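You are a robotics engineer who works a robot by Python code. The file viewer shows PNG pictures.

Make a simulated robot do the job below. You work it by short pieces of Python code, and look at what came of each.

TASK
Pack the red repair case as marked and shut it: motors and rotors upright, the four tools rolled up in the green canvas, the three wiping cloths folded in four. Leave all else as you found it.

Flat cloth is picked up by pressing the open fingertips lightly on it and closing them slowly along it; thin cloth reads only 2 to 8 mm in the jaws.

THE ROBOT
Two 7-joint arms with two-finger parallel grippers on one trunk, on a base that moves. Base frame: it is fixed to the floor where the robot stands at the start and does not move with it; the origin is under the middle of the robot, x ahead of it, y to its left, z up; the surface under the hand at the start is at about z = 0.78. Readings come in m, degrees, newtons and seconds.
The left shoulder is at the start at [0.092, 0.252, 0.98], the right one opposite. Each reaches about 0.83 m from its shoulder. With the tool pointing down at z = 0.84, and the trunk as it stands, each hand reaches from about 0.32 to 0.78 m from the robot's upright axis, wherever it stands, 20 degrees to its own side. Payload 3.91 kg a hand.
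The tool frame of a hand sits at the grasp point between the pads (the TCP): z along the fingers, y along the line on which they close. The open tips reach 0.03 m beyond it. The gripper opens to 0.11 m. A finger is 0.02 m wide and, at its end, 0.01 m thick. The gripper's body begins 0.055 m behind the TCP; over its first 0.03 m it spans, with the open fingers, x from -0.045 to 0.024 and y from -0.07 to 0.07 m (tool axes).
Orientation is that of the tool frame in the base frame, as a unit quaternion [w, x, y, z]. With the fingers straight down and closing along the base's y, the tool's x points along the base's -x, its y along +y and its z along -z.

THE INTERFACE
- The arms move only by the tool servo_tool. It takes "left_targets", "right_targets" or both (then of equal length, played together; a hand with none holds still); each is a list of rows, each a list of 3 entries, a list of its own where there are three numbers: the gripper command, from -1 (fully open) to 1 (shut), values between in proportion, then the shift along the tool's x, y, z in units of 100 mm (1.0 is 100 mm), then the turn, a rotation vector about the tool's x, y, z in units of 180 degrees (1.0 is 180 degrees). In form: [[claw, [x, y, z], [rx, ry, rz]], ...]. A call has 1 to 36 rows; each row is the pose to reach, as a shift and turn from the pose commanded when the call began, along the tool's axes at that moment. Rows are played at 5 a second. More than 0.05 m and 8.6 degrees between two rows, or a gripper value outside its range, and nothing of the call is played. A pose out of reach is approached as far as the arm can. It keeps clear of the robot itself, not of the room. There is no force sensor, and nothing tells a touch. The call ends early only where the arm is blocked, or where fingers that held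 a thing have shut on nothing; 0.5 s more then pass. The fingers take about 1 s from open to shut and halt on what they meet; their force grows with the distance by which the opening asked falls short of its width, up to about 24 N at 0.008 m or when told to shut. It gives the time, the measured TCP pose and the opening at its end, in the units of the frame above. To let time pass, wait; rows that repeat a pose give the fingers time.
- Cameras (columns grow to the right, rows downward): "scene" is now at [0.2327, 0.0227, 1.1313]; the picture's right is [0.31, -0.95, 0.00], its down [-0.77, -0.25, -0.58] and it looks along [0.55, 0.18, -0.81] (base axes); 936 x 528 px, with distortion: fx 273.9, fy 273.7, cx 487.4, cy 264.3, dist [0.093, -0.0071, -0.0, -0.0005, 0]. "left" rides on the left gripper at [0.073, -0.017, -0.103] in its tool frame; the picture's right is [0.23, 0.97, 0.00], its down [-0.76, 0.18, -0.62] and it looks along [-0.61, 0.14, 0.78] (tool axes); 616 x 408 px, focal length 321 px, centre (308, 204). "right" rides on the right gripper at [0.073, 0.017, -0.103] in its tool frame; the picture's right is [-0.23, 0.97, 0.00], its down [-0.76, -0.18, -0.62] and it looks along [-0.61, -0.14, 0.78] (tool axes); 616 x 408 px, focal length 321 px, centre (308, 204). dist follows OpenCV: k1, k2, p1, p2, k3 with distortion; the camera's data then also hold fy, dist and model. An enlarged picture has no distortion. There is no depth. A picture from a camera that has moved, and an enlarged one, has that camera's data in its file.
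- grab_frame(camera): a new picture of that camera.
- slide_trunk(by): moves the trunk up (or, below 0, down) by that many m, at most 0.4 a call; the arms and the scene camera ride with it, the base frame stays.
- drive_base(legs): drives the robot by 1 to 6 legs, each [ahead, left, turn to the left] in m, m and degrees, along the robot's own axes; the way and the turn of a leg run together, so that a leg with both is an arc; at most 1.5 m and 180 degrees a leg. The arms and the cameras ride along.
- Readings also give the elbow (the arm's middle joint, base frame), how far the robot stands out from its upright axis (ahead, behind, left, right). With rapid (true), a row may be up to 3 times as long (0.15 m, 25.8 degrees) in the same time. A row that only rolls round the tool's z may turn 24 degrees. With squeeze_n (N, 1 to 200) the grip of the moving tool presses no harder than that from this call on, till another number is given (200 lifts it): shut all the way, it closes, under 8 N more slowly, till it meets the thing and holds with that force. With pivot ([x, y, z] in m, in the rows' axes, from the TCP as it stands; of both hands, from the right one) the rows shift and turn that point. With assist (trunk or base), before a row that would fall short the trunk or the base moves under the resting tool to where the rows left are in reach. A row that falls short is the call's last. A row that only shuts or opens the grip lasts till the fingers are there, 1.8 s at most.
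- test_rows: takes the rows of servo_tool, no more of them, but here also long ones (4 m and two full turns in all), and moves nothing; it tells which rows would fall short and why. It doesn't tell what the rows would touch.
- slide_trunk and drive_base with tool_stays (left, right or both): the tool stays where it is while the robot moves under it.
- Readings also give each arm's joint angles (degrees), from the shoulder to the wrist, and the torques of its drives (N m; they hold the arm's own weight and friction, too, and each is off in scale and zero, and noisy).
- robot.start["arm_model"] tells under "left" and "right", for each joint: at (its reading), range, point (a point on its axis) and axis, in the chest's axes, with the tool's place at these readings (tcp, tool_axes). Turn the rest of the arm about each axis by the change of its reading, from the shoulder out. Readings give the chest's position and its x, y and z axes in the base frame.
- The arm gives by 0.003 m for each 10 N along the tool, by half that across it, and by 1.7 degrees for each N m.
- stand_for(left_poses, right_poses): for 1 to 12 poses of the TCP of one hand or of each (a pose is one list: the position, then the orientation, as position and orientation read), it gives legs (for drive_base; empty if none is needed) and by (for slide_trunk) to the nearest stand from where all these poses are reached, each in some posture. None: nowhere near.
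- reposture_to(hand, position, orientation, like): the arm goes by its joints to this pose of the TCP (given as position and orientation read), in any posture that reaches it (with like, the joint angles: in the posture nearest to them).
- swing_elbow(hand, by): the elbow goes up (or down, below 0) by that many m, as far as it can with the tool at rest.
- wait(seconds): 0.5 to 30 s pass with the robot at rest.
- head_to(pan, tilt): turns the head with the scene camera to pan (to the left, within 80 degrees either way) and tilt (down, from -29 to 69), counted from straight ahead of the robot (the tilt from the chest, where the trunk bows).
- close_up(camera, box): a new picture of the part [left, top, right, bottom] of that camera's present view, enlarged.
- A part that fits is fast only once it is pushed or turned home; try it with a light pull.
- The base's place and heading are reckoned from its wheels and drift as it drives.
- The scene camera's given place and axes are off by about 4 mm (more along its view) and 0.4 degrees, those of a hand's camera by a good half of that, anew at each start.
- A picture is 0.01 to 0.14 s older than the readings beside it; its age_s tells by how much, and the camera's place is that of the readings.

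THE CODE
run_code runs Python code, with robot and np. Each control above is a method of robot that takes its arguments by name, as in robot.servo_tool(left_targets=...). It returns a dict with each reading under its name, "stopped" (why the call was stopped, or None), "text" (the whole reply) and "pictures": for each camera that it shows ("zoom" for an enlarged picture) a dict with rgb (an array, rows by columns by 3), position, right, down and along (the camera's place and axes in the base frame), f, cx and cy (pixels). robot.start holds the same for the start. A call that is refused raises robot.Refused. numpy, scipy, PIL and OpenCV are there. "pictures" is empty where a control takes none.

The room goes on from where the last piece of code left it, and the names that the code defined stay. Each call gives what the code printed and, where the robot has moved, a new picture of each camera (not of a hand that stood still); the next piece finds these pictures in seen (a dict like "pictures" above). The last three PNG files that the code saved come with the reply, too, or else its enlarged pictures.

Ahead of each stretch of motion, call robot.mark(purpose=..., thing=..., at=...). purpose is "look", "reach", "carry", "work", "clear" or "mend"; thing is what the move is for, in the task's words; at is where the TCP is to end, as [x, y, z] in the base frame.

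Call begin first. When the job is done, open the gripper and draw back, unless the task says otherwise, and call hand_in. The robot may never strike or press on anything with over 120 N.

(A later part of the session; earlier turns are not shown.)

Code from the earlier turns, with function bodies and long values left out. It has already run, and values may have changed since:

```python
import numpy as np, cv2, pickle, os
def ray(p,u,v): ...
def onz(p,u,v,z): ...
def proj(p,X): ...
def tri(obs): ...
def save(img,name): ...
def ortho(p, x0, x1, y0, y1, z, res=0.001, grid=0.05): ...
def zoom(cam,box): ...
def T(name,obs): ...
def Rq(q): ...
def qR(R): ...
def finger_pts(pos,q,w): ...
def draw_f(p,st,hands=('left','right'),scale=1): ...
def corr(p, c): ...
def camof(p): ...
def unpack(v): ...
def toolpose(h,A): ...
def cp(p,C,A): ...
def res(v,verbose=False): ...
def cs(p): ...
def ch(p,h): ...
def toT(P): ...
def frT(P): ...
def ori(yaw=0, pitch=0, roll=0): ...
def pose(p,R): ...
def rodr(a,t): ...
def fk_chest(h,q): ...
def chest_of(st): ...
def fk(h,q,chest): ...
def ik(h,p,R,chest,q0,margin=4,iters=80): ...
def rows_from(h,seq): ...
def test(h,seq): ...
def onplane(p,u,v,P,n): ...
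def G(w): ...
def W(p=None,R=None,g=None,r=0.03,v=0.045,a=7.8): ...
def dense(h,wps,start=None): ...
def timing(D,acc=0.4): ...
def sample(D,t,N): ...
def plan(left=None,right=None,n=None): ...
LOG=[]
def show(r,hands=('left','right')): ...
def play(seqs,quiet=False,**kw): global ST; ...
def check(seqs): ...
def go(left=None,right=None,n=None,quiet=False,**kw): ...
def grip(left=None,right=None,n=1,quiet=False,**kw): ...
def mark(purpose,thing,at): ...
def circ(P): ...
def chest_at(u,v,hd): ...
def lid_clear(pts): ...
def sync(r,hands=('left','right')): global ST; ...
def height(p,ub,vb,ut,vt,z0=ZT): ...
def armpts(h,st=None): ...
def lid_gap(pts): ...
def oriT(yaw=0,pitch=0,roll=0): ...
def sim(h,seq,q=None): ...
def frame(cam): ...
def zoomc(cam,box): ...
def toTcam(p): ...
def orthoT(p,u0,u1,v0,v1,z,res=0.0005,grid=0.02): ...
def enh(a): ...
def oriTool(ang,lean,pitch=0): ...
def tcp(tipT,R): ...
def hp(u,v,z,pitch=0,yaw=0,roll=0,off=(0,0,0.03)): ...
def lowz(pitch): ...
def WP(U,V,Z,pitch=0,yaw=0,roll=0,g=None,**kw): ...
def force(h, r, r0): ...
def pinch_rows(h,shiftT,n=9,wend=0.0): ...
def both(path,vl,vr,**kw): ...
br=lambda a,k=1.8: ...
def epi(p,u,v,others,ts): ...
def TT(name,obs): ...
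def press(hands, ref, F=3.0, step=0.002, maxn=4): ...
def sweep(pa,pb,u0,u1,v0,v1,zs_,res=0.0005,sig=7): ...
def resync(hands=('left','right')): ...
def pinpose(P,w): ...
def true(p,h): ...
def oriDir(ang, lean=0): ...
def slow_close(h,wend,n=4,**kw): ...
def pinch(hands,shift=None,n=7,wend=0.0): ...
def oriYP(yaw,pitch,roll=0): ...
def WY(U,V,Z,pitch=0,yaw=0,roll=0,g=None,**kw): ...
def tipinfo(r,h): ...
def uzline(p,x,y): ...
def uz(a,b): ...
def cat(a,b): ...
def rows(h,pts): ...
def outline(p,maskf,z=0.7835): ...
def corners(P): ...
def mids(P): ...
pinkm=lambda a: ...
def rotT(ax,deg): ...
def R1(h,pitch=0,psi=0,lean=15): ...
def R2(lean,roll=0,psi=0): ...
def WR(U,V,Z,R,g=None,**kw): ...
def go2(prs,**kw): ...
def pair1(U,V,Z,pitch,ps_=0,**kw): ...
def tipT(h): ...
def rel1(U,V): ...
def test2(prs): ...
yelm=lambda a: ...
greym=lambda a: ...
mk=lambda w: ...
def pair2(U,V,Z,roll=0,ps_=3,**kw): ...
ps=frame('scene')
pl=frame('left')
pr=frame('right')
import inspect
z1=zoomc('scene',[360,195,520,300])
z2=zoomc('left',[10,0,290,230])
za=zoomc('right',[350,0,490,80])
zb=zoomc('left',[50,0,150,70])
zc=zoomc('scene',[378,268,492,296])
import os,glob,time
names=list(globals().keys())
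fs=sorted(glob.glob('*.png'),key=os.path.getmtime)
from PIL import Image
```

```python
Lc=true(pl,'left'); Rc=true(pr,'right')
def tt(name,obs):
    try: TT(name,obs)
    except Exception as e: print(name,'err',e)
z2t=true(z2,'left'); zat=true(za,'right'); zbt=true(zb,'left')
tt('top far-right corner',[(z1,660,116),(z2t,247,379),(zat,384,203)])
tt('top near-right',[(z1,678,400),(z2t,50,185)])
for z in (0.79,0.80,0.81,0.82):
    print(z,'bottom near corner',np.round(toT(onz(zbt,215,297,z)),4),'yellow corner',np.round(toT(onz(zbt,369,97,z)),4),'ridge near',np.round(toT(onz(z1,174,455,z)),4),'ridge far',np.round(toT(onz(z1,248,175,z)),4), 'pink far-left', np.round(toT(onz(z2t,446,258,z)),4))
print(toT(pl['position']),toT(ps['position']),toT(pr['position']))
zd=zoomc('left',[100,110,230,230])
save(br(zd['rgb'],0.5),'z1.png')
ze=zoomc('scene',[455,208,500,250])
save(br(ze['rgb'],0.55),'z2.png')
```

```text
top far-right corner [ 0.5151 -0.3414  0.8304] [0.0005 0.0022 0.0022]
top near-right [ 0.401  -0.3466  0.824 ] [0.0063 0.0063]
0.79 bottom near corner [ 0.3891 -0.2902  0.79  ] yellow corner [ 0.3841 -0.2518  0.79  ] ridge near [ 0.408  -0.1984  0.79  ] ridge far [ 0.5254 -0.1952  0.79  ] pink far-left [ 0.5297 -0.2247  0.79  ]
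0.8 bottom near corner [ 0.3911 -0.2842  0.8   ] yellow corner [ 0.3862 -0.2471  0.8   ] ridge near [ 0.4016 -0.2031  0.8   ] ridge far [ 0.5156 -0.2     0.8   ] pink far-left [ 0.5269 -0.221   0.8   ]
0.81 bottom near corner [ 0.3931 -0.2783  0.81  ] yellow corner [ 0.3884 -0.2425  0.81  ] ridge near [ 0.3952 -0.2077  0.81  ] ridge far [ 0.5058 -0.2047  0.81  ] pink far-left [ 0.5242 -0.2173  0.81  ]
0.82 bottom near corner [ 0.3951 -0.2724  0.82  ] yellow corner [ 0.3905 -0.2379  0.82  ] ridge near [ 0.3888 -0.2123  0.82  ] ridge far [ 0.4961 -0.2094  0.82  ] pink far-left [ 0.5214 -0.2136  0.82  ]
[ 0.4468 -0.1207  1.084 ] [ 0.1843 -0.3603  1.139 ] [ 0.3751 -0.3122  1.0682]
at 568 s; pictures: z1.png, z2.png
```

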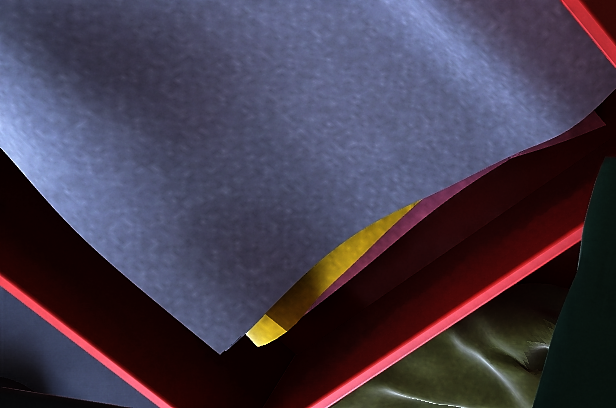

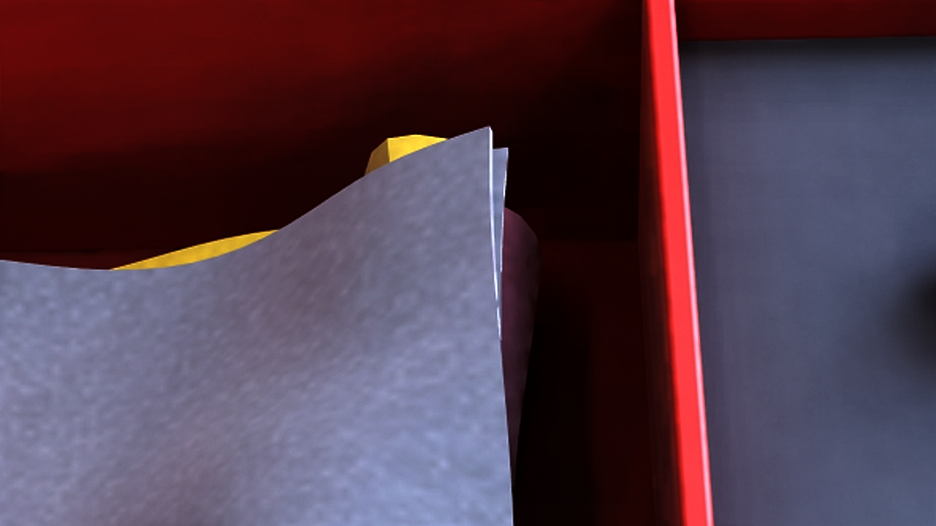

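```python
zdt=true(zd,'left')
tt('yellow kink',[(zat,464,125),(zdt,287,332),(ze,388,139)])
tt('yellow kink inner',[(zat,436,109),(zdt,265,315)])
tt('grey bump far end',[(z1,312,144),(z2t,398,274)])
for x,y in [(270,160),(312,144),(400,162),(500,171),(560,165),(610,137),(660,116)]:
    print('far edge at u=0.513:',end=' ')
    a_=toT(onz(z1,x,y,0.80)); c_=toT(z1['position']); t_=(0.513-c_[0])/(a_[0]-c_[0]); print(np.round(c_+t_*(a_-c_),4))
for x,y in [(174,455),(200,445),(260,432),(320,428),(400,435),(480,443),(575,444)]:
    print('near edge at u=0.396:',end=' ')
    a_=toT(onz(z1,x,y,0.80)); c_=toT(z1['position']); t_=(0.396-c_[0])/(a_[0]-c_[0]); print(np.round(c_+t_*(a_-c_),4))
for nm_,x,y,z in [('left rim inner near',14,461,0.8695),('left rim inner far',157,0,0.8695),('back divider top left',193,62,0.837),('back divider top right',722,57,0.837),('mid divider inner near',750,440,0.837),('mid divider outer near',761,440,0.837),('floor corner',230,170,0.7865),('front rim inner left',20,462,0.8695),('front rim inner right',900,437,0.8695)]:
    print(nm_,np.round(toT(onz(z1,x,y,z)),4))
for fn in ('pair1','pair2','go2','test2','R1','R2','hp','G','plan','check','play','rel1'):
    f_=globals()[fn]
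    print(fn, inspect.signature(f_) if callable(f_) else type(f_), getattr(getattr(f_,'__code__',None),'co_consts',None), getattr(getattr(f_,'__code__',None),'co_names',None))
```

```text
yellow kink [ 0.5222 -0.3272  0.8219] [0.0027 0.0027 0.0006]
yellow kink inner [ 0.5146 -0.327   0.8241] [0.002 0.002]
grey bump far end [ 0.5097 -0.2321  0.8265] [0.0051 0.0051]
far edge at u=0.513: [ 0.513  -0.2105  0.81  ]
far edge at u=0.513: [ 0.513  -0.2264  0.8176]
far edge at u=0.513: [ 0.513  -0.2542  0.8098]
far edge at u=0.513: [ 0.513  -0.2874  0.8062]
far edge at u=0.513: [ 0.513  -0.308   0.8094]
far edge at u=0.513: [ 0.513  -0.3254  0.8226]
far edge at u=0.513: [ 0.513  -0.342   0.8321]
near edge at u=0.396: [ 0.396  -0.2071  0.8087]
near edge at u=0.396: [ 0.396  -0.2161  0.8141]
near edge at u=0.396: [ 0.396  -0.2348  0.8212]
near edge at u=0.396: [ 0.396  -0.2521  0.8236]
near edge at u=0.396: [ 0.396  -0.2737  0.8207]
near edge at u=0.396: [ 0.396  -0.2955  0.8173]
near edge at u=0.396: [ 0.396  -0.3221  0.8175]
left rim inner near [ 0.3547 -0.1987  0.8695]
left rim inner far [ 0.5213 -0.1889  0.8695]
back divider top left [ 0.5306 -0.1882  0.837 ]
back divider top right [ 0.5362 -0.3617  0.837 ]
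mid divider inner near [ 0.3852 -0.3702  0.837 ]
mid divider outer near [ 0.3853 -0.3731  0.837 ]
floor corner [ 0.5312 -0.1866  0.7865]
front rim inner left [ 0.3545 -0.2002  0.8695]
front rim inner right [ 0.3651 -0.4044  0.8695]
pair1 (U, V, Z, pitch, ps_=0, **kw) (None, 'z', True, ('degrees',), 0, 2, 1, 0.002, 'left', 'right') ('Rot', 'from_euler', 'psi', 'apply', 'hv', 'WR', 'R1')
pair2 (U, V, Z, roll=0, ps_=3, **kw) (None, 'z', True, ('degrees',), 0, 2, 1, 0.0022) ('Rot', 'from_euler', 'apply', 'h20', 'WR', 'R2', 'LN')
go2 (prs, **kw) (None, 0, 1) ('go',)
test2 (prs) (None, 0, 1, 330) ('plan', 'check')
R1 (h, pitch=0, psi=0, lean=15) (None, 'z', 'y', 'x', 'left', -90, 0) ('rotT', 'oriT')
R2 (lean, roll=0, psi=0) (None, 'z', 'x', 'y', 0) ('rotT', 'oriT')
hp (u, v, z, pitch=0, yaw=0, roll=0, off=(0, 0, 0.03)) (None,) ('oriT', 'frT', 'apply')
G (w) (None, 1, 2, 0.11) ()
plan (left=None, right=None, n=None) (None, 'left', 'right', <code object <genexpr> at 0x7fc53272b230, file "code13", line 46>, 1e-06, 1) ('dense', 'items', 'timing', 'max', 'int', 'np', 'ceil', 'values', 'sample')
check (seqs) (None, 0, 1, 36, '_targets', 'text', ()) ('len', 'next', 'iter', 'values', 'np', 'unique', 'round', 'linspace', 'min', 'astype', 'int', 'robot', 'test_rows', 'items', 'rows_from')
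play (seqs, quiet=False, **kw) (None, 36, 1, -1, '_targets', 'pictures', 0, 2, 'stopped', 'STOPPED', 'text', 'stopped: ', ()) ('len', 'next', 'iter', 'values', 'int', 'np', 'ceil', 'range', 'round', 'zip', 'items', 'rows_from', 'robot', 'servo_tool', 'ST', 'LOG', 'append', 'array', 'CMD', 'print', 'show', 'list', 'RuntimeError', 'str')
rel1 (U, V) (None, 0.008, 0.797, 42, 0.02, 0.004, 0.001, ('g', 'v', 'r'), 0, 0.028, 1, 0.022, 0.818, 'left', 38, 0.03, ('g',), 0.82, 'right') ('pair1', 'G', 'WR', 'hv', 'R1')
at 568 s; pictures: none, as the robot has not moved
```

```python
print(tipT('left'),tipT('right'))
L=[WP(0.47,-0.205,0.925,0,-15,0,g=G(0.03),v=0.07),WP(0.455,-0.2385,0.85,0,4,5,g=G(0.036))]
R=[WP(0.42,-0.48,0.96,0,-25,0,g=G(0.016),v=0.07)]
s_=plan(L,R); print(check(s_)[:600] if isinstance(check(s_),str) else check(s_))
```

```text
[ 0.5  -0.15  0.95] [ 0.43 -0.39  0.95]
every row is in reach
at 568 s; pictures: scene
```

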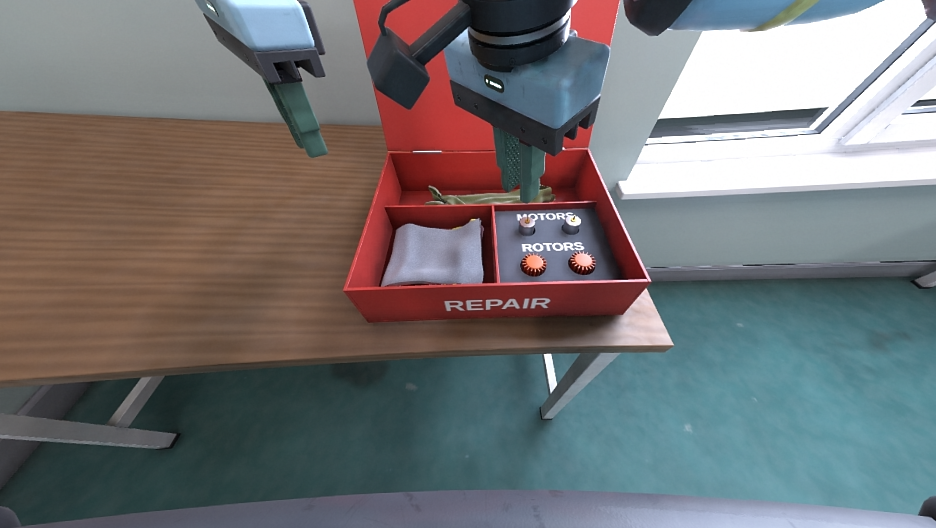

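```python
mark('mend','grey wiping cloth',[0.455,-0.2385,0.88])
L=[WP(0.465,-0.232,0.915,0,-6,3,g=G(0.032),v=0.07),WP(0.455,-0.2395,0.845,0,4,5,g=G(0.036))]
R=[WP(0.42,-0.48,0.96,0,-25,0,g=G(0.016),v=0.07)]
r=go(L,R)
r0=r
pl=frame('left'); ps=frame('scene')
zs=zoomc('scene',[360,195,520,300])
save(br(pl['rgb'],0.65),'l.png'); save(br(zs['rgb'],0.7),'z1.png')
```

```text
t 570.7 stopped: None
left pos [ 0.4695 -0.2132  0.8744] T [ 0.4546 -0.2434  0.8744] err mm [-0.3 -1.3 -0.5] deg [-0.1  0.  -0.1] w 0.0367 q [151.6, 25.5, -107.0, 101.0, 109.2, -85.1, 73.2] elbow [0.3171, 0.036, 1.1039]
right pos [ 0.4506 -0.4529  0.9895] T [ 0.4201 -0.4813  0.9895] err mm [ 0.2 -1.3 -0.5] deg [ 0.1  0.1 -0.2] w 0.016 q [147.1, 32.7, -80.3, 103.7, -67.8, 105.2, -77.9] elbow [0.3763, -0.7382, 1.0872]
at 571 s; pictures: scene, right, left, l.png, z1.png
```

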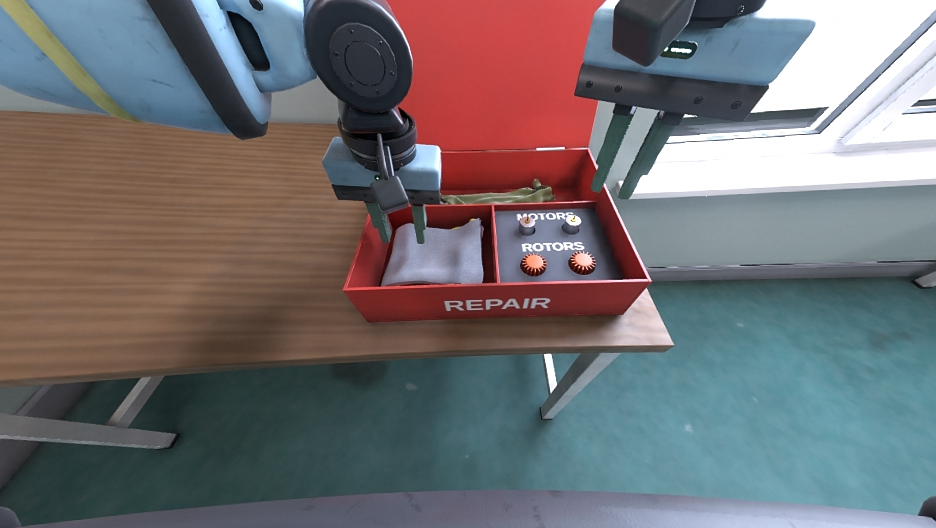

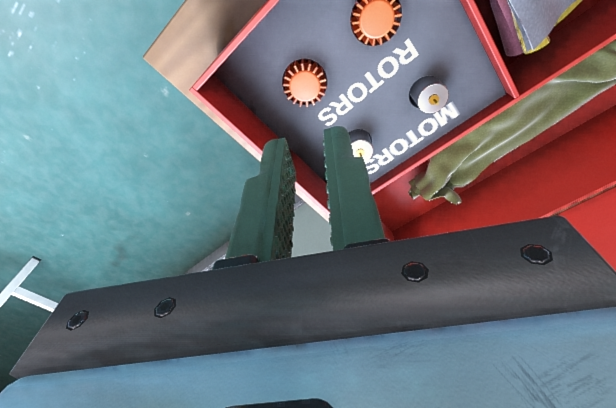

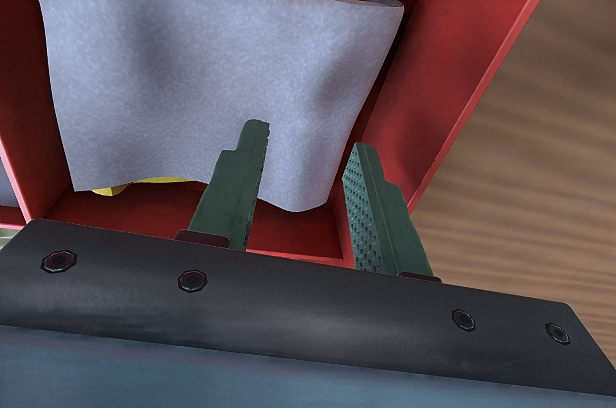

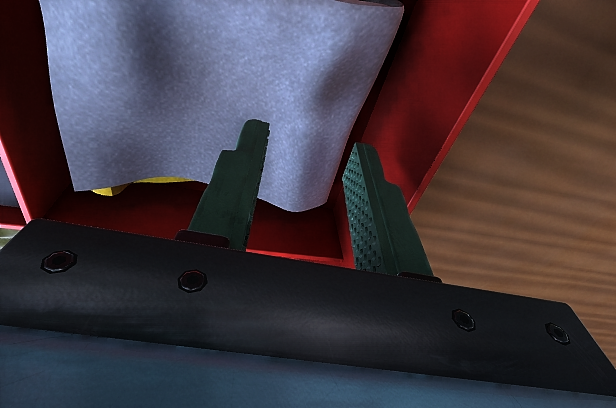

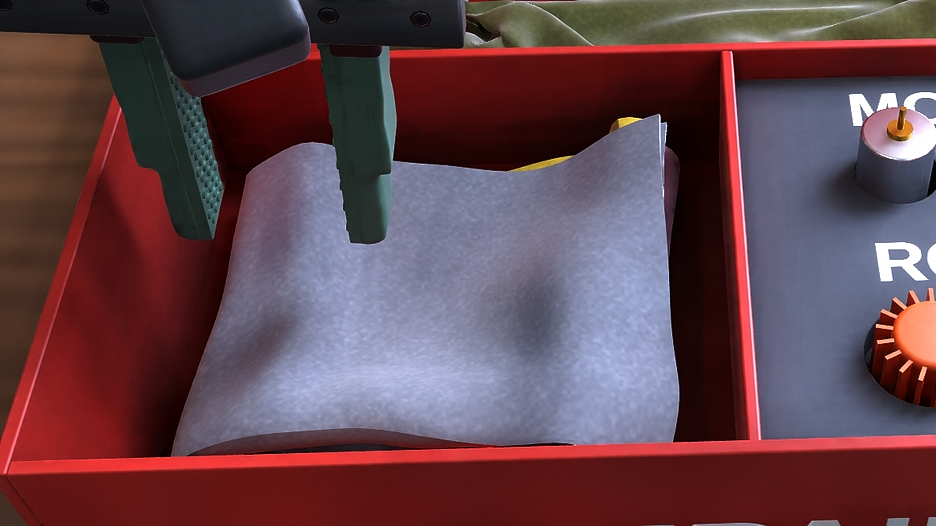

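```python
zr=zoomc('right',[470,0,590,75])
zl=zoomc('left',[280,0,430,90])
zl2=zoomc('left',[50,120,250,225])
save(br(zr['rgb'],0.7),'z1.png'); save(br(zl['rgb'],0.5),'z2.png'); save(br(zl2['rgb'],0.55),'z3.png')
plt_=true(pl,'left')
tt('fold far end',[(plt_,328,200),(zs,247,176)])
tt('bump far end',[(plt_,292,211),(zs,310,143)])
tt('fold near end',[(plt_,404,6),(zs,174,455)])
```

```text
fold far end [ 0.5133 -0.1999  0.8013] [0.0008 0.0008]
bump far end [ 0.5218 -0.2226  0.8093] [0.0002 0.0002]
fold near end [ 0.3935 -0.2084  0.8124] [0.0007 0.0007]
at 571 s; pictures: z1.png, z2.png, z3.png
```

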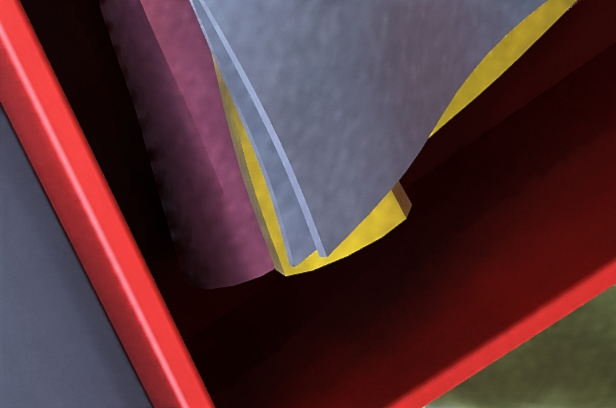

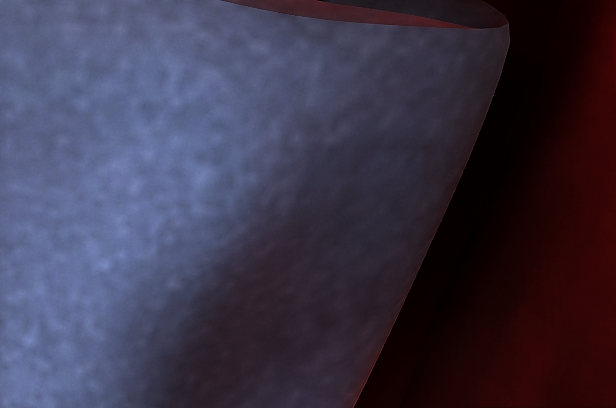

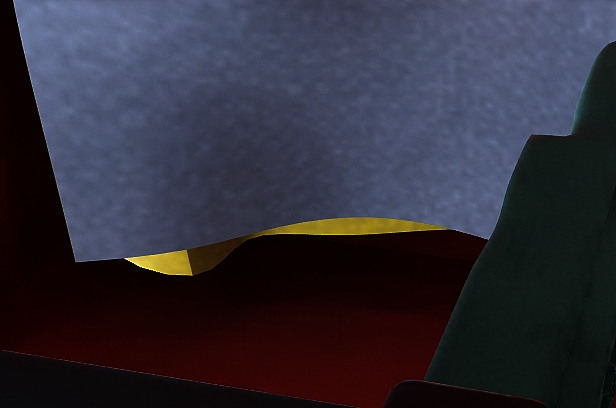

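```python
L=[WP(0.455,-0.239,0.822,0,4,4,g=G(0.036),v=0.03)]
r0=go(L)
L=[WP(0.455,-0.2385,0.8055,0,4,3,g=G(0.036),v=0.012,r=0.001)]
r=go(L)
print(force('left',r,r0))
pl=frame('left')
zs=zoomc('scene',[360,195,520,300])
zl=zoomc('left',[200,60,440,220])
save(br(zl['rgb'],0.55),'l.png'); save(br(zs['rgb'],0.7),'z1.png')
```

```text
t 571.5 stopped: None
left pos [ 0.4695 -0.212   0.8516] T [ 0.4547 -0.2422  0.8516] err mm [-0.3 -1.1 -0.3] deg [ 0.1  0.  -0.2] w 0.0367 q [149.2, 26.1, -107.8, 102.2, 106.9, -82.8, 73.9] elbow [0.321, 0.0401, 1.091]
t 572.6 stopped: None
left pos [ 0.4695 -0.2106  0.8357] T [ 0.4548 -0.2408  0.8357] err mm [-0.2 -0.7  0.2] deg [ 0.1  0.  -0.1] w 0.0336 q [147.5, 26.9, -108.2, 103.0, 105.3, -81.0, 74.2] elbow [0.322, 0.044, 1.0808]
[-1.9  1.4  2.1]
at 573 s; pictures: scene, left, l.png, z1.png
```

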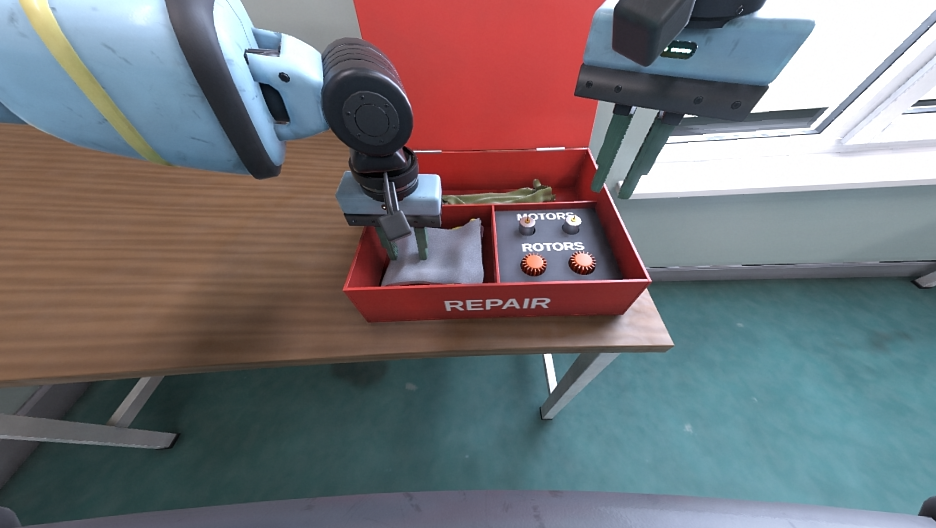

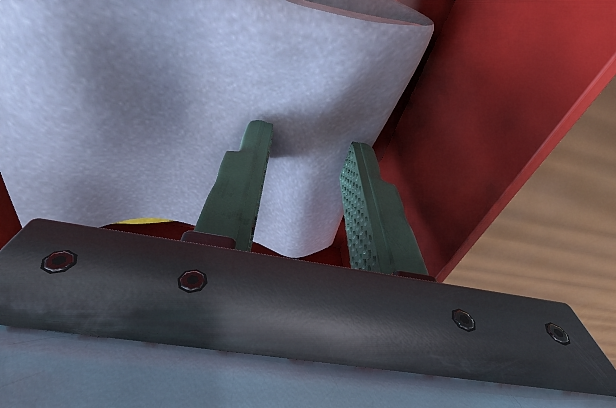

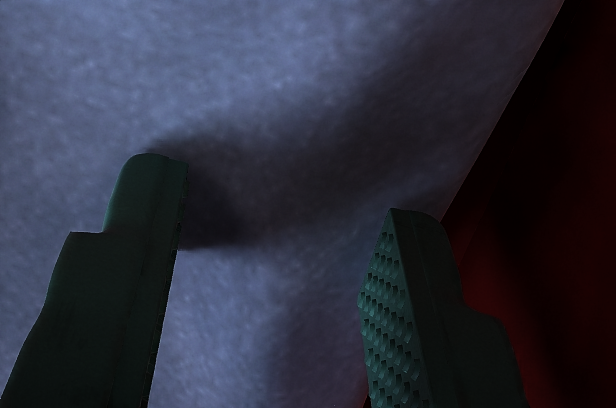

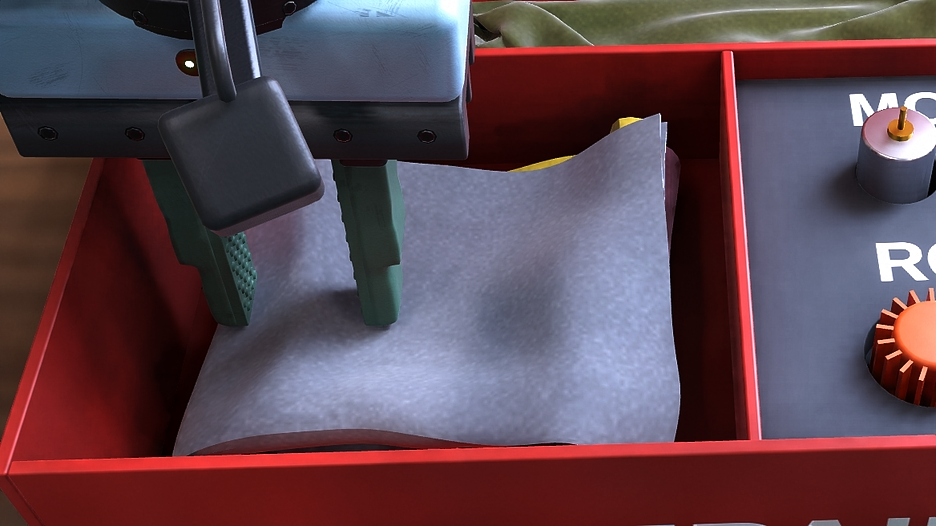

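```python
L=[WP(0.455,-0.2385,0.8030,0,4,-2,g=G(0.0336),v=0.012,r=0.001)]
r=go(L)
print(force('left',r,r0))
r=grip(left=1,squeeze_n=7.9)
print(force('left',r,r0))
pl=frame('left')
zs=zoomc('scene',[360,195,520,300])
zl=zoomc('left',[200,60,440,220])
save(br(zl['rgb'],0.55),'l.png'); save(br(zs['rgb'],0.7),'z1.png')
```

```text
t 573.5 stopped: None
left pos [ 0.4694 -0.2082  0.833 ] T [ 0.4548 -0.2384  0.833 ] err mm [-0.1 -0.9  0. ] deg [0.2 0.  0.1] w 0.0336 q [146.9, 30.0, -107.9, 104.5, 105.8, -77.0, 72.7] elbow [0.3149, 0.0599, 1.0751]
[-1.3 -0.7 -0. ]
t 575.7 stopped: None
left pos [ 0.4693 -0.2082  0.8332] T [ 0.4547 -0.2384  0.8332] err mm [-0.2 -0.9  0.2] deg [0.2 0.  0.1] w 0.004 q [146.9, 30.0, -107.9, 104.5, 105.8, -77.0, 72.7] elbow [0.3149, 0.0599, 1.0751]
[-1.3 -0.3  0.6]
at 576 s; pictures: scene, left, l.png, z1.png
```

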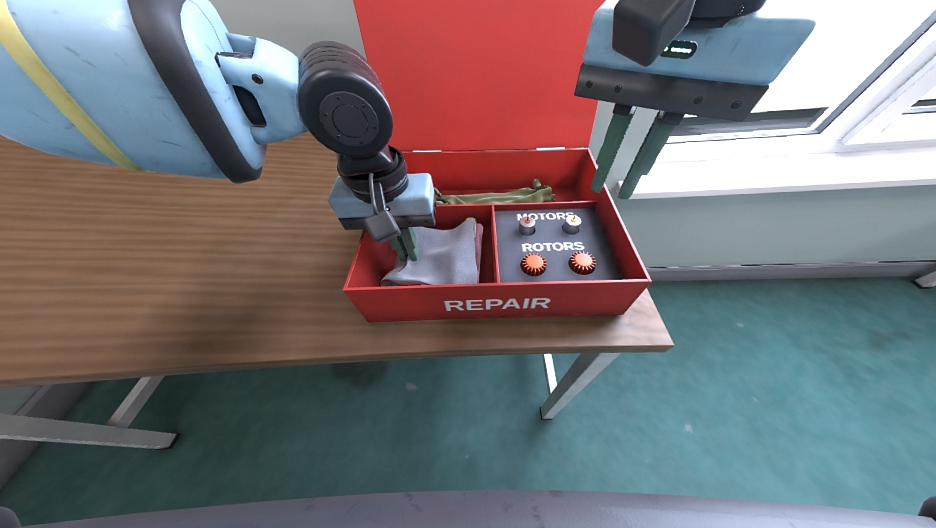

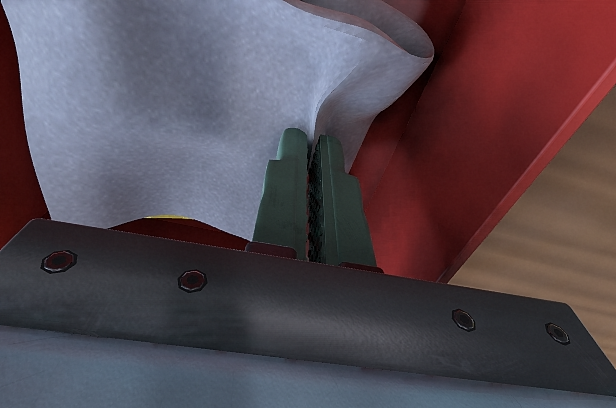

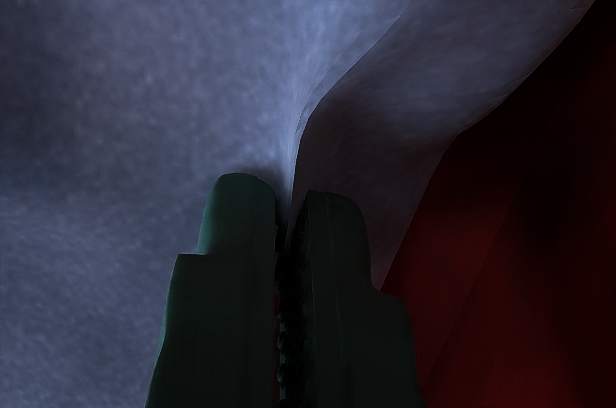

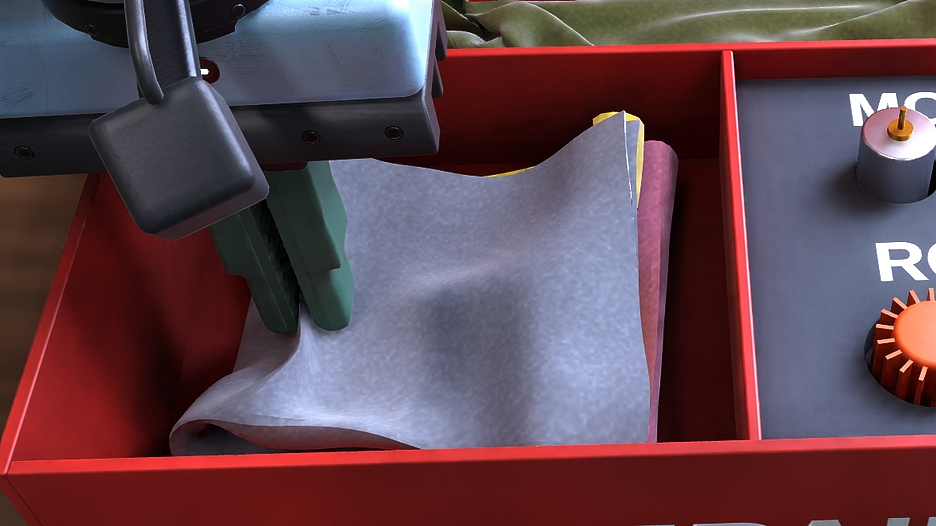

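```python
print(len(LOG), type(LOG[-1]))
print(repr(LOG[-1])[:600])
```

```text
228 <class 'dict'>
{'stopped': None, 'text': "t: 575.7\nleft_position: [0.4693, -0.2082, 0.8332]\nleft_orientation: [0.0, -0.068, 0.998, -0.016]\nleft_gripper_width: 0.004\nleft_joint angles: [146.9, 30.0, -107.9, 104.5, 105.8, -77.0, 72.7]\nleft_joint torques: [17.62, -0.83, 8.36, -1.29, 0.05, -0.01, -0.04]\nleft_elbow: [0.3149, 0.0599, 1.0751]\nright_position: [0.4505, -0.4527, 0.9896]\nright_orientation: [-0.001, 0.186, 0.983, 0.001]\nright_gripper_width: 0.016\nright_joint angles: [147.1, 32.6, -80.3, 103.7, -67.8, 105.2, -77.9]\nright_joint torques: [12.55, -1.25, 7.1, -3.11, -0.09, 0.22, 0.07]\nright_elbow
at 576 s; pictures: none, as the robot has not moved
```

```python
for x in LOG[-60:]:
    print(x['t'], x['left_gripper_width'], x['right_gripper_width'], np.round(x['left_position'][2],3), np.round(x['right_position'][2],3))
```

```text
375.7 0.0067 0.0038 0.946 0.948
410.1 0.0067 0.0038 0.859 0.862
411.2 0.0067 0.0038 0.821 0.824
413.1 0.0277 0.0279 0.96 0.959
420.2 0.0365 0.039 0.839 0.842
421.2 0.0365 0.039 0.82 0.823
422.3 0.0365 0.0378 0.815 0.817
422.6 0.0365 0.0378 0.815 0.817
425.2 0.0025 0.0029 0.815 0.817
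427.1 0.0027 0.0029 0.952 0.955
432.2 0.0027 0.0027 0.817 0.818
435.0 0.0298 0.0298 0.885 0.878
437.5 0.0386 0.0399 0.843 0.846
438.4 0.0386 0.0399 0.824 0.827
439.4 0.0386 0.0397 0.814 0.817
442.8 0.0025 0.0027 0.814 0.816
443.9 0.0025 0.0027 0.858 0.861
445.2 0.0025 0.0027 0.815 0.817
446.9 0.0412 0.0412 0.815 0.816
448.0 0.0416 0.0416 0.827 0.825
448.7 0.0414 0.0416 0.815 0.816
451.5 0.0123 0.0038 0.815 0.816
452.8 0.0032 0.0044 0.814 0.816
455.6 0.0032 0.0044 1.03 1.033
463.4 0.0032 0.0044 0.931 0.932
466.6 0.0032 0.0044 0.838 0.84
469.5 0.0161 0.0158 0.98 0.979
478.4 0.0372 0.037 0.841 0.844
479.1 0.0372 0.037 0.82 0.823
479.8 0.0372 0.037 0.815 0.817
482.9 0.0029 0.0029 0.814 0.817
485.3 0.0029 0.0029 0.953 0.954
490.5 0.0027 0.0027 0.817 0.819
493.4 0.03 0.0296 0.885 0.878
495.8 0.041 0.0412 0.825 0.828
496.6 0.041 0.0412 0.814 0.817
499.7 0.0049 0.0074 0.815 0.816
500.0 0.0049 0.0074 0.815 0.816
502.7 0.0049 0.0025 1.03 1.032
515.6 0.0049 0.0025 0.843 0.846
518.5 0.0156 0.0165 0.98 0.98
527.9 0.0372 0.0372 0.841 0.844
528.8 0.0372 0.0372 0.82 0.823
529.6 0.0372 0.0372 0.815 0.818
532.2 0.0027 0.0029 0.815 0.818
534.2 0.0027 0.0029 0.952 0.954
540.3 0.0027 0.0029 0.825 0.827
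543.4 0.0296 0.0298 0.885 0.877
545.7 0.0405 0.0397 0.824 0.824
547.0 0.0403 0.0399 0.815 0.816
549.7 0.0046 0.0021 0.815 0.816
552.0 0.0047 0.0021 0.951 0.952
555.0 0.0047 0.0021 1.022 1.024
565.0 0.0047 0.0021 0.86 0.862
568.2 0.0158 0.016 0.98 0.98
570.7 0.0367 0.016 0.874 0.99
571.5 0.0367 0.016 0.852 0.99
572.6 0.0336 0.016 0.836 0.99
573.5 0.0336 0.016 0.833 0.99
575.7 0.004 0.016 0.833 0.99
at 576 s; pictures: none, as the robot has not moved
```

```python
L=[WP(0.455,-0.242,0.83,0,4,0,g=1,v=0.025),WP(0.455,-0.25,0.875,0,4,0,g=1,v=0.035)]
r=go(L)
pl=frame('left')
zs=zoomc('scene',[340,170,530,300])
zr=zoomc('right',[450,0,616,110])
save(br(zr['rgb'],0.65),'l.png'); save(br(zs['rgb'],0.7),'z1.png')
```

```text
t 576.9 stopped: None
left pos [ 0.4702 -0.2208  0.9057] T [ 0.4548 -0.251   0.9057] err mm [-0.1 -1.   0.7] deg [ 0.  -0.1 -0.1] w 0.0046 q [153.0, 27.0, -103.9, 100.0, 112.6, -84.8, 71.6] elbow [0.31, 0.0429, 1.112]
at 577 s; pictures: scene, left, l.png, z1.png
```

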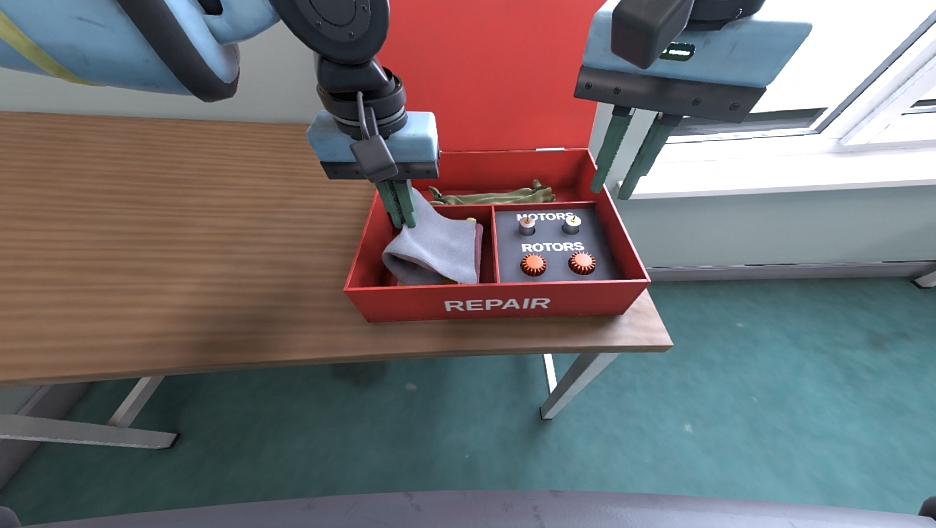

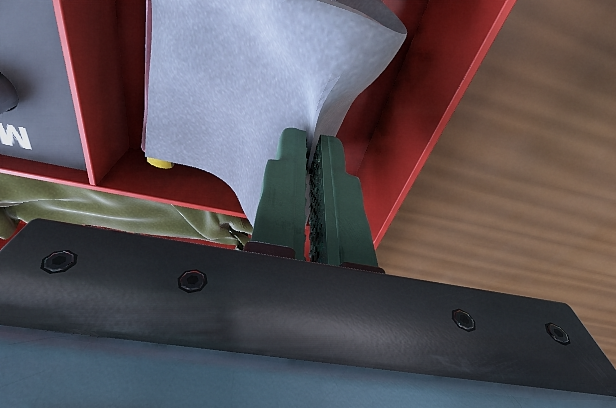

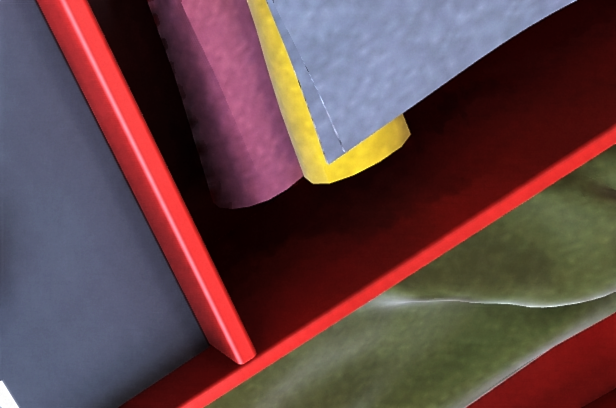

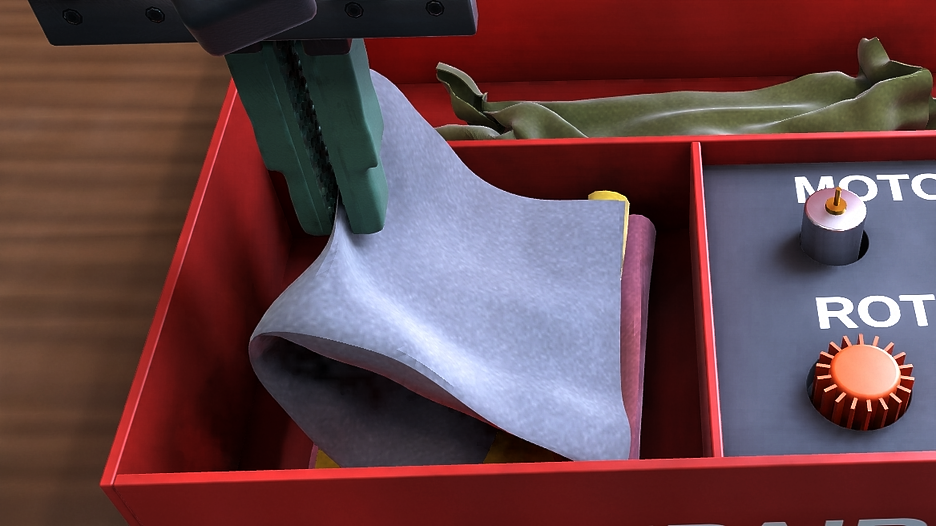

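```python
L=[WP(0.457,-0.272,0.915,0,4,0,g=1,v=0.04),WP(0.458,-0.325,0.952,0,4,-5,g=1,v=0.04)]
R=[WP(0.43,-0.59,0.97,0,-10,0,g=G(0.016),v=0.07)]
r=go(L,R)
pl=frame('left')
zs=zoomc('scene',[340,130,600,300])
save(br(zs['rgb'],0.7),'z1.png')
```

```text
t 578.4 stopped: None
left pos [ 0.4771 -0.2924  0.9825] T [ 0.457  -0.3229  0.9825] err mm [-1.  -0.6  0.6] deg [-0.2 -0.  -0.2] w 0.0046 q [154.2, 17.4, -93.8, 87.6, 117.7, -90.7, 73.2] elbow [0.3251, -0.01, 1.1289]
right pos [ 0.4674 -0.5615  1.    ] T [ 0.4298 -0.5908  1.    ] err mm [-0.2 -0.8  0. ] deg [ 0.1 -0.1  0.2] w 0.016 q [148.5, 47.9, -80.9, 105.2, -68.3, 109.7, -106.4] elbow [0.332, -0.815, 1.0748]
at 579 s; pictures: scene, right, left, z1.png
```

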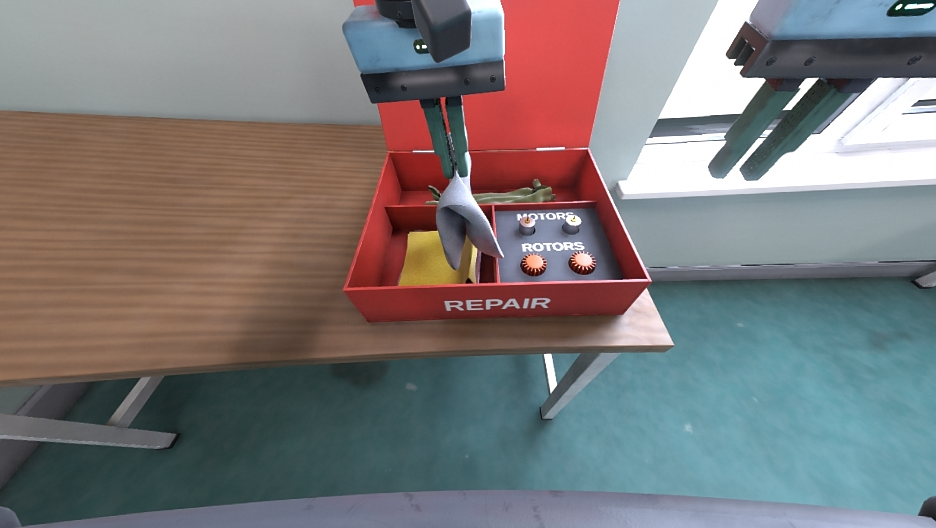

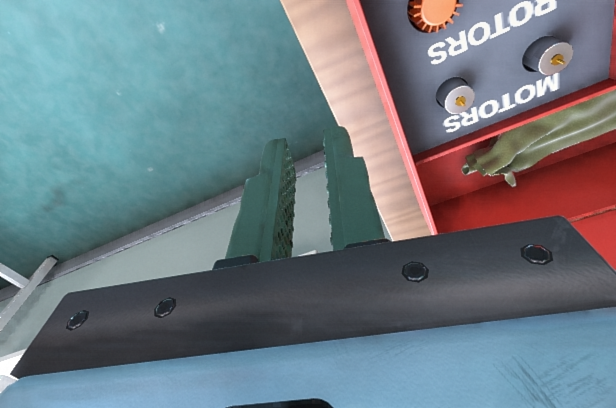

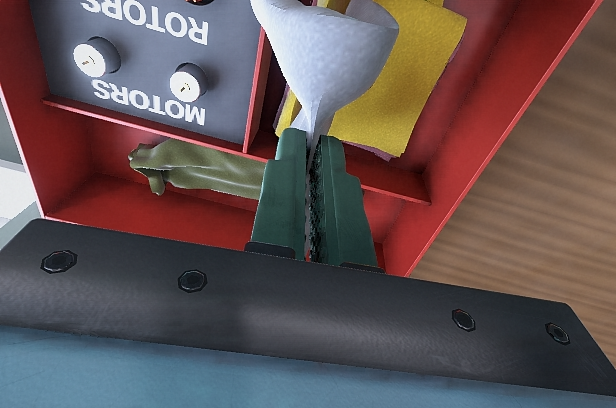

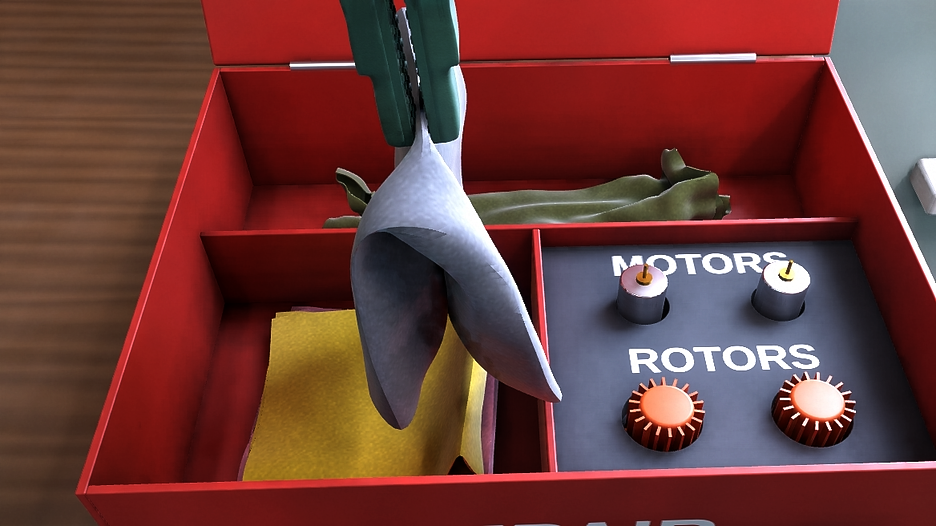

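```python
za=zoomc('scene',[440,205,510,292])
zb=zoomc('left',[240,0,480,170])
save(br(za['rgb'],0.65),'z1.png'); save(br(zb['rgb'],0.65),'z2.png')
plt_=true(pl,'left')
tt('top flap near corner',[(zs,560,400),(plt_,251,0)])
tt('yellow far-left',[(zs,276,313),(plt_,398,157)])
tt('yellow near-left',[(zs,244,478),(plt_,466,19)])
for u_ in (0.39,0.40):
  for nm_,x,y in [('bottom flap corner',402,428),('top flap corner',560,400),('ridge near end',385,230),('yellow ridge apex near',460,457)]:
    a_=toT(onz(zs,x,y,0.80)); c_=toT(zs['position']); t_=(u_-c_[0])/(a_[0]-c_[0]); print(nm_,np.round(c_+t_*(a_-c_),4))
```

```text
top flap near corner [ 0.4255 -0.3777  0.8363] [0.0031 0.0031]
yellow far-left [ 0.5201 -0.2201  0.7899] [0.0013 0.0013]
yellow near-left [ 0.3941 -0.235   0.8146] [0.0012 0.0012]
bottom flap corner [ 0.39   -0.3099  0.8599]
top flap corner [ 0.39   -0.3727  0.8794]
ridge near end [ 0.39   -0.3157  0.9624]
yellow ridge apex near [ 0.39   -0.3322  0.8399]
bottom flap corner [ 0.4    -0.3075  0.8463]
top flap corner [ 0.4    -0.3733  0.8668]
ridge near end [ 0.4    -0.3135  0.9538]
yellow ridge apex near [ 0.4    -0.3308  0.8254]
at 581 s; pictures: z1.png, z2.png
```

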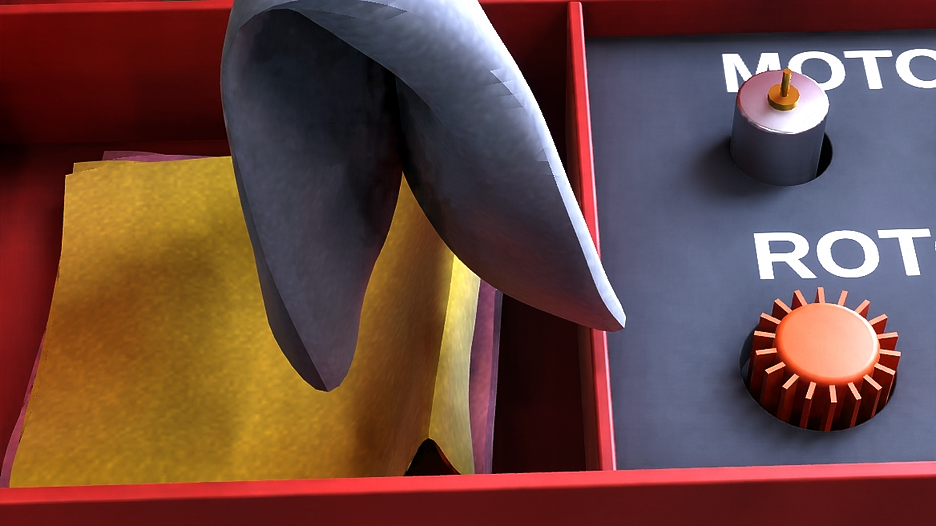

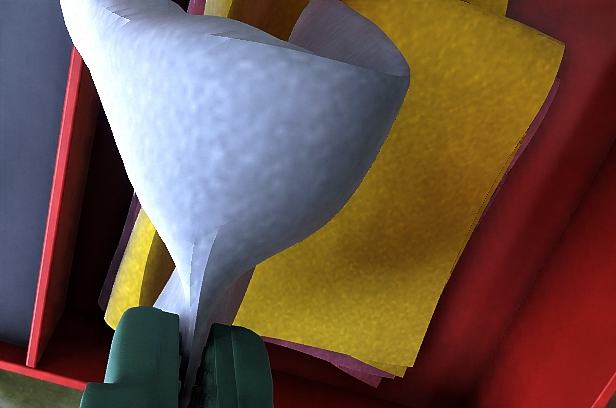

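```python
mark('mend','yellow wiping cloth',[0.46,-0.32,0.87])
L=[WP(0.458,-0.30,1.005,0,4,-3,g=1,v=0.045),WP(0.458,-0.12,1.015,0,4,0,g=1,v=0.06)]
R=[WP(0.44,-0.53,0.96,0,-35,0,g=G(0.04),v=0.045),WP(0.458,-0.35,0.91,0,-85,0,g=G(0.06),v=0.06),WP(0.46,-0.318,0.848,0,-85,0,g=G(0.06),v=0.045)]
s_=plan(L,R); print(check(s_), len(s_['left']))
def tiprow(x):
    return x
for a_,b_ in zip(s_['left'],s_['right']):
    try:
        print(np.round(toT(a_[0]),3),np.round(toT(b_[0]),3))
    except Exception as e:
        print(type(a_),e); break
```

```text
every row is in reach 14
[ 0.458 -0.32   0.986] [ 0.431 -0.585  0.999]
[ 0.458 -0.316  0.995] [ 0.433 -0.573  0.997]
[ 0.458 -0.31   1.008] [ 0.436 -0.556  0.994]
[ 0.458 -0.3    1.024] [ 0.439 -0.539  0.991]
[ 0.458 -0.279  1.035] [ 0.441 -0.517  0.986]
[ 0.458 -0.256  1.037] [ 0.444 -0.49   0.979]
[ 0.458 -0.233  1.039] [ 0.447 -0.464  0.972]
[ 0.458 -0.209  1.04 ] [ 0.449 -0.438  0.965]
[ 0.458 -0.186  1.041] [ 0.452 -0.412  0.957]
[ 0.458 -0.164  1.043] [ 0.454 -0.386  0.95 ]
[ 0.458 -0.145  1.044] [ 0.457 -0.359  0.941]
[ 0.458 -0.132  1.044] [ 0.459 -0.334  0.91 ]
[ 0.458 -0.124  1.045] [ 0.46  -0.323  0.887]
[ 0.458 -0.12   1.045] [ 0.46  -0.318  0.878]
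at 581 s; pictures: scene
```

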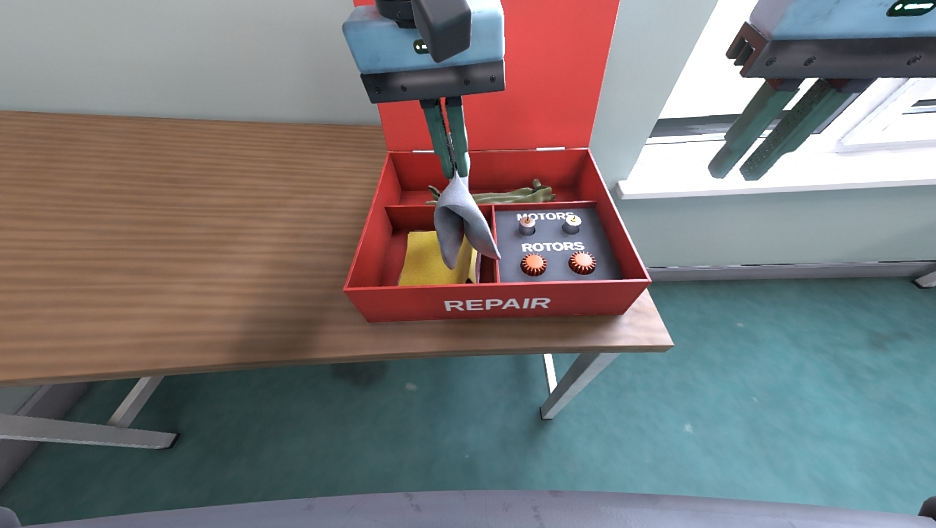

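```python
r=go(L,R)
r0=r
pr=frame('right'); pl=frame('left')
zs=zoomc('scene',[360,195,520,300])
zg=zoomc('scene',[230,90,400,260])
save(br(zs['rgb'],0.7),'z1.png'); save(br(zg['rgb'],0.7),'z2.png')
```

```text
t 583.9 stopped: None
left pos [ 0.4643 -0.0907  1.0448] T [ 0.4574 -0.1208  1.0448] err mm [-0.6 -0.8 -0.2] deg [-0.2 -0.1 -0.2] w 0.0046 q [160.5, 40.6, -93.8, 90.6, 116.4, -107.3, 55.7] elbow [0.251, 0.1072, 1.1302]
right pos [ 0.4796 -0.2873  0.8776] T [ 0.4598 -0.318   0.8776] err mm [-0.2  0.  -0.4] deg [-0.1  0.4  0.2] w 0.0591 q [144.0, 6.2, -97.1, 84.0, -72.1, 87.0, -17.5] elbow [0.4061, -0.5859, 1.0761]
at 584 s; pictures: scene, right, left, z1.png, z2.png
```

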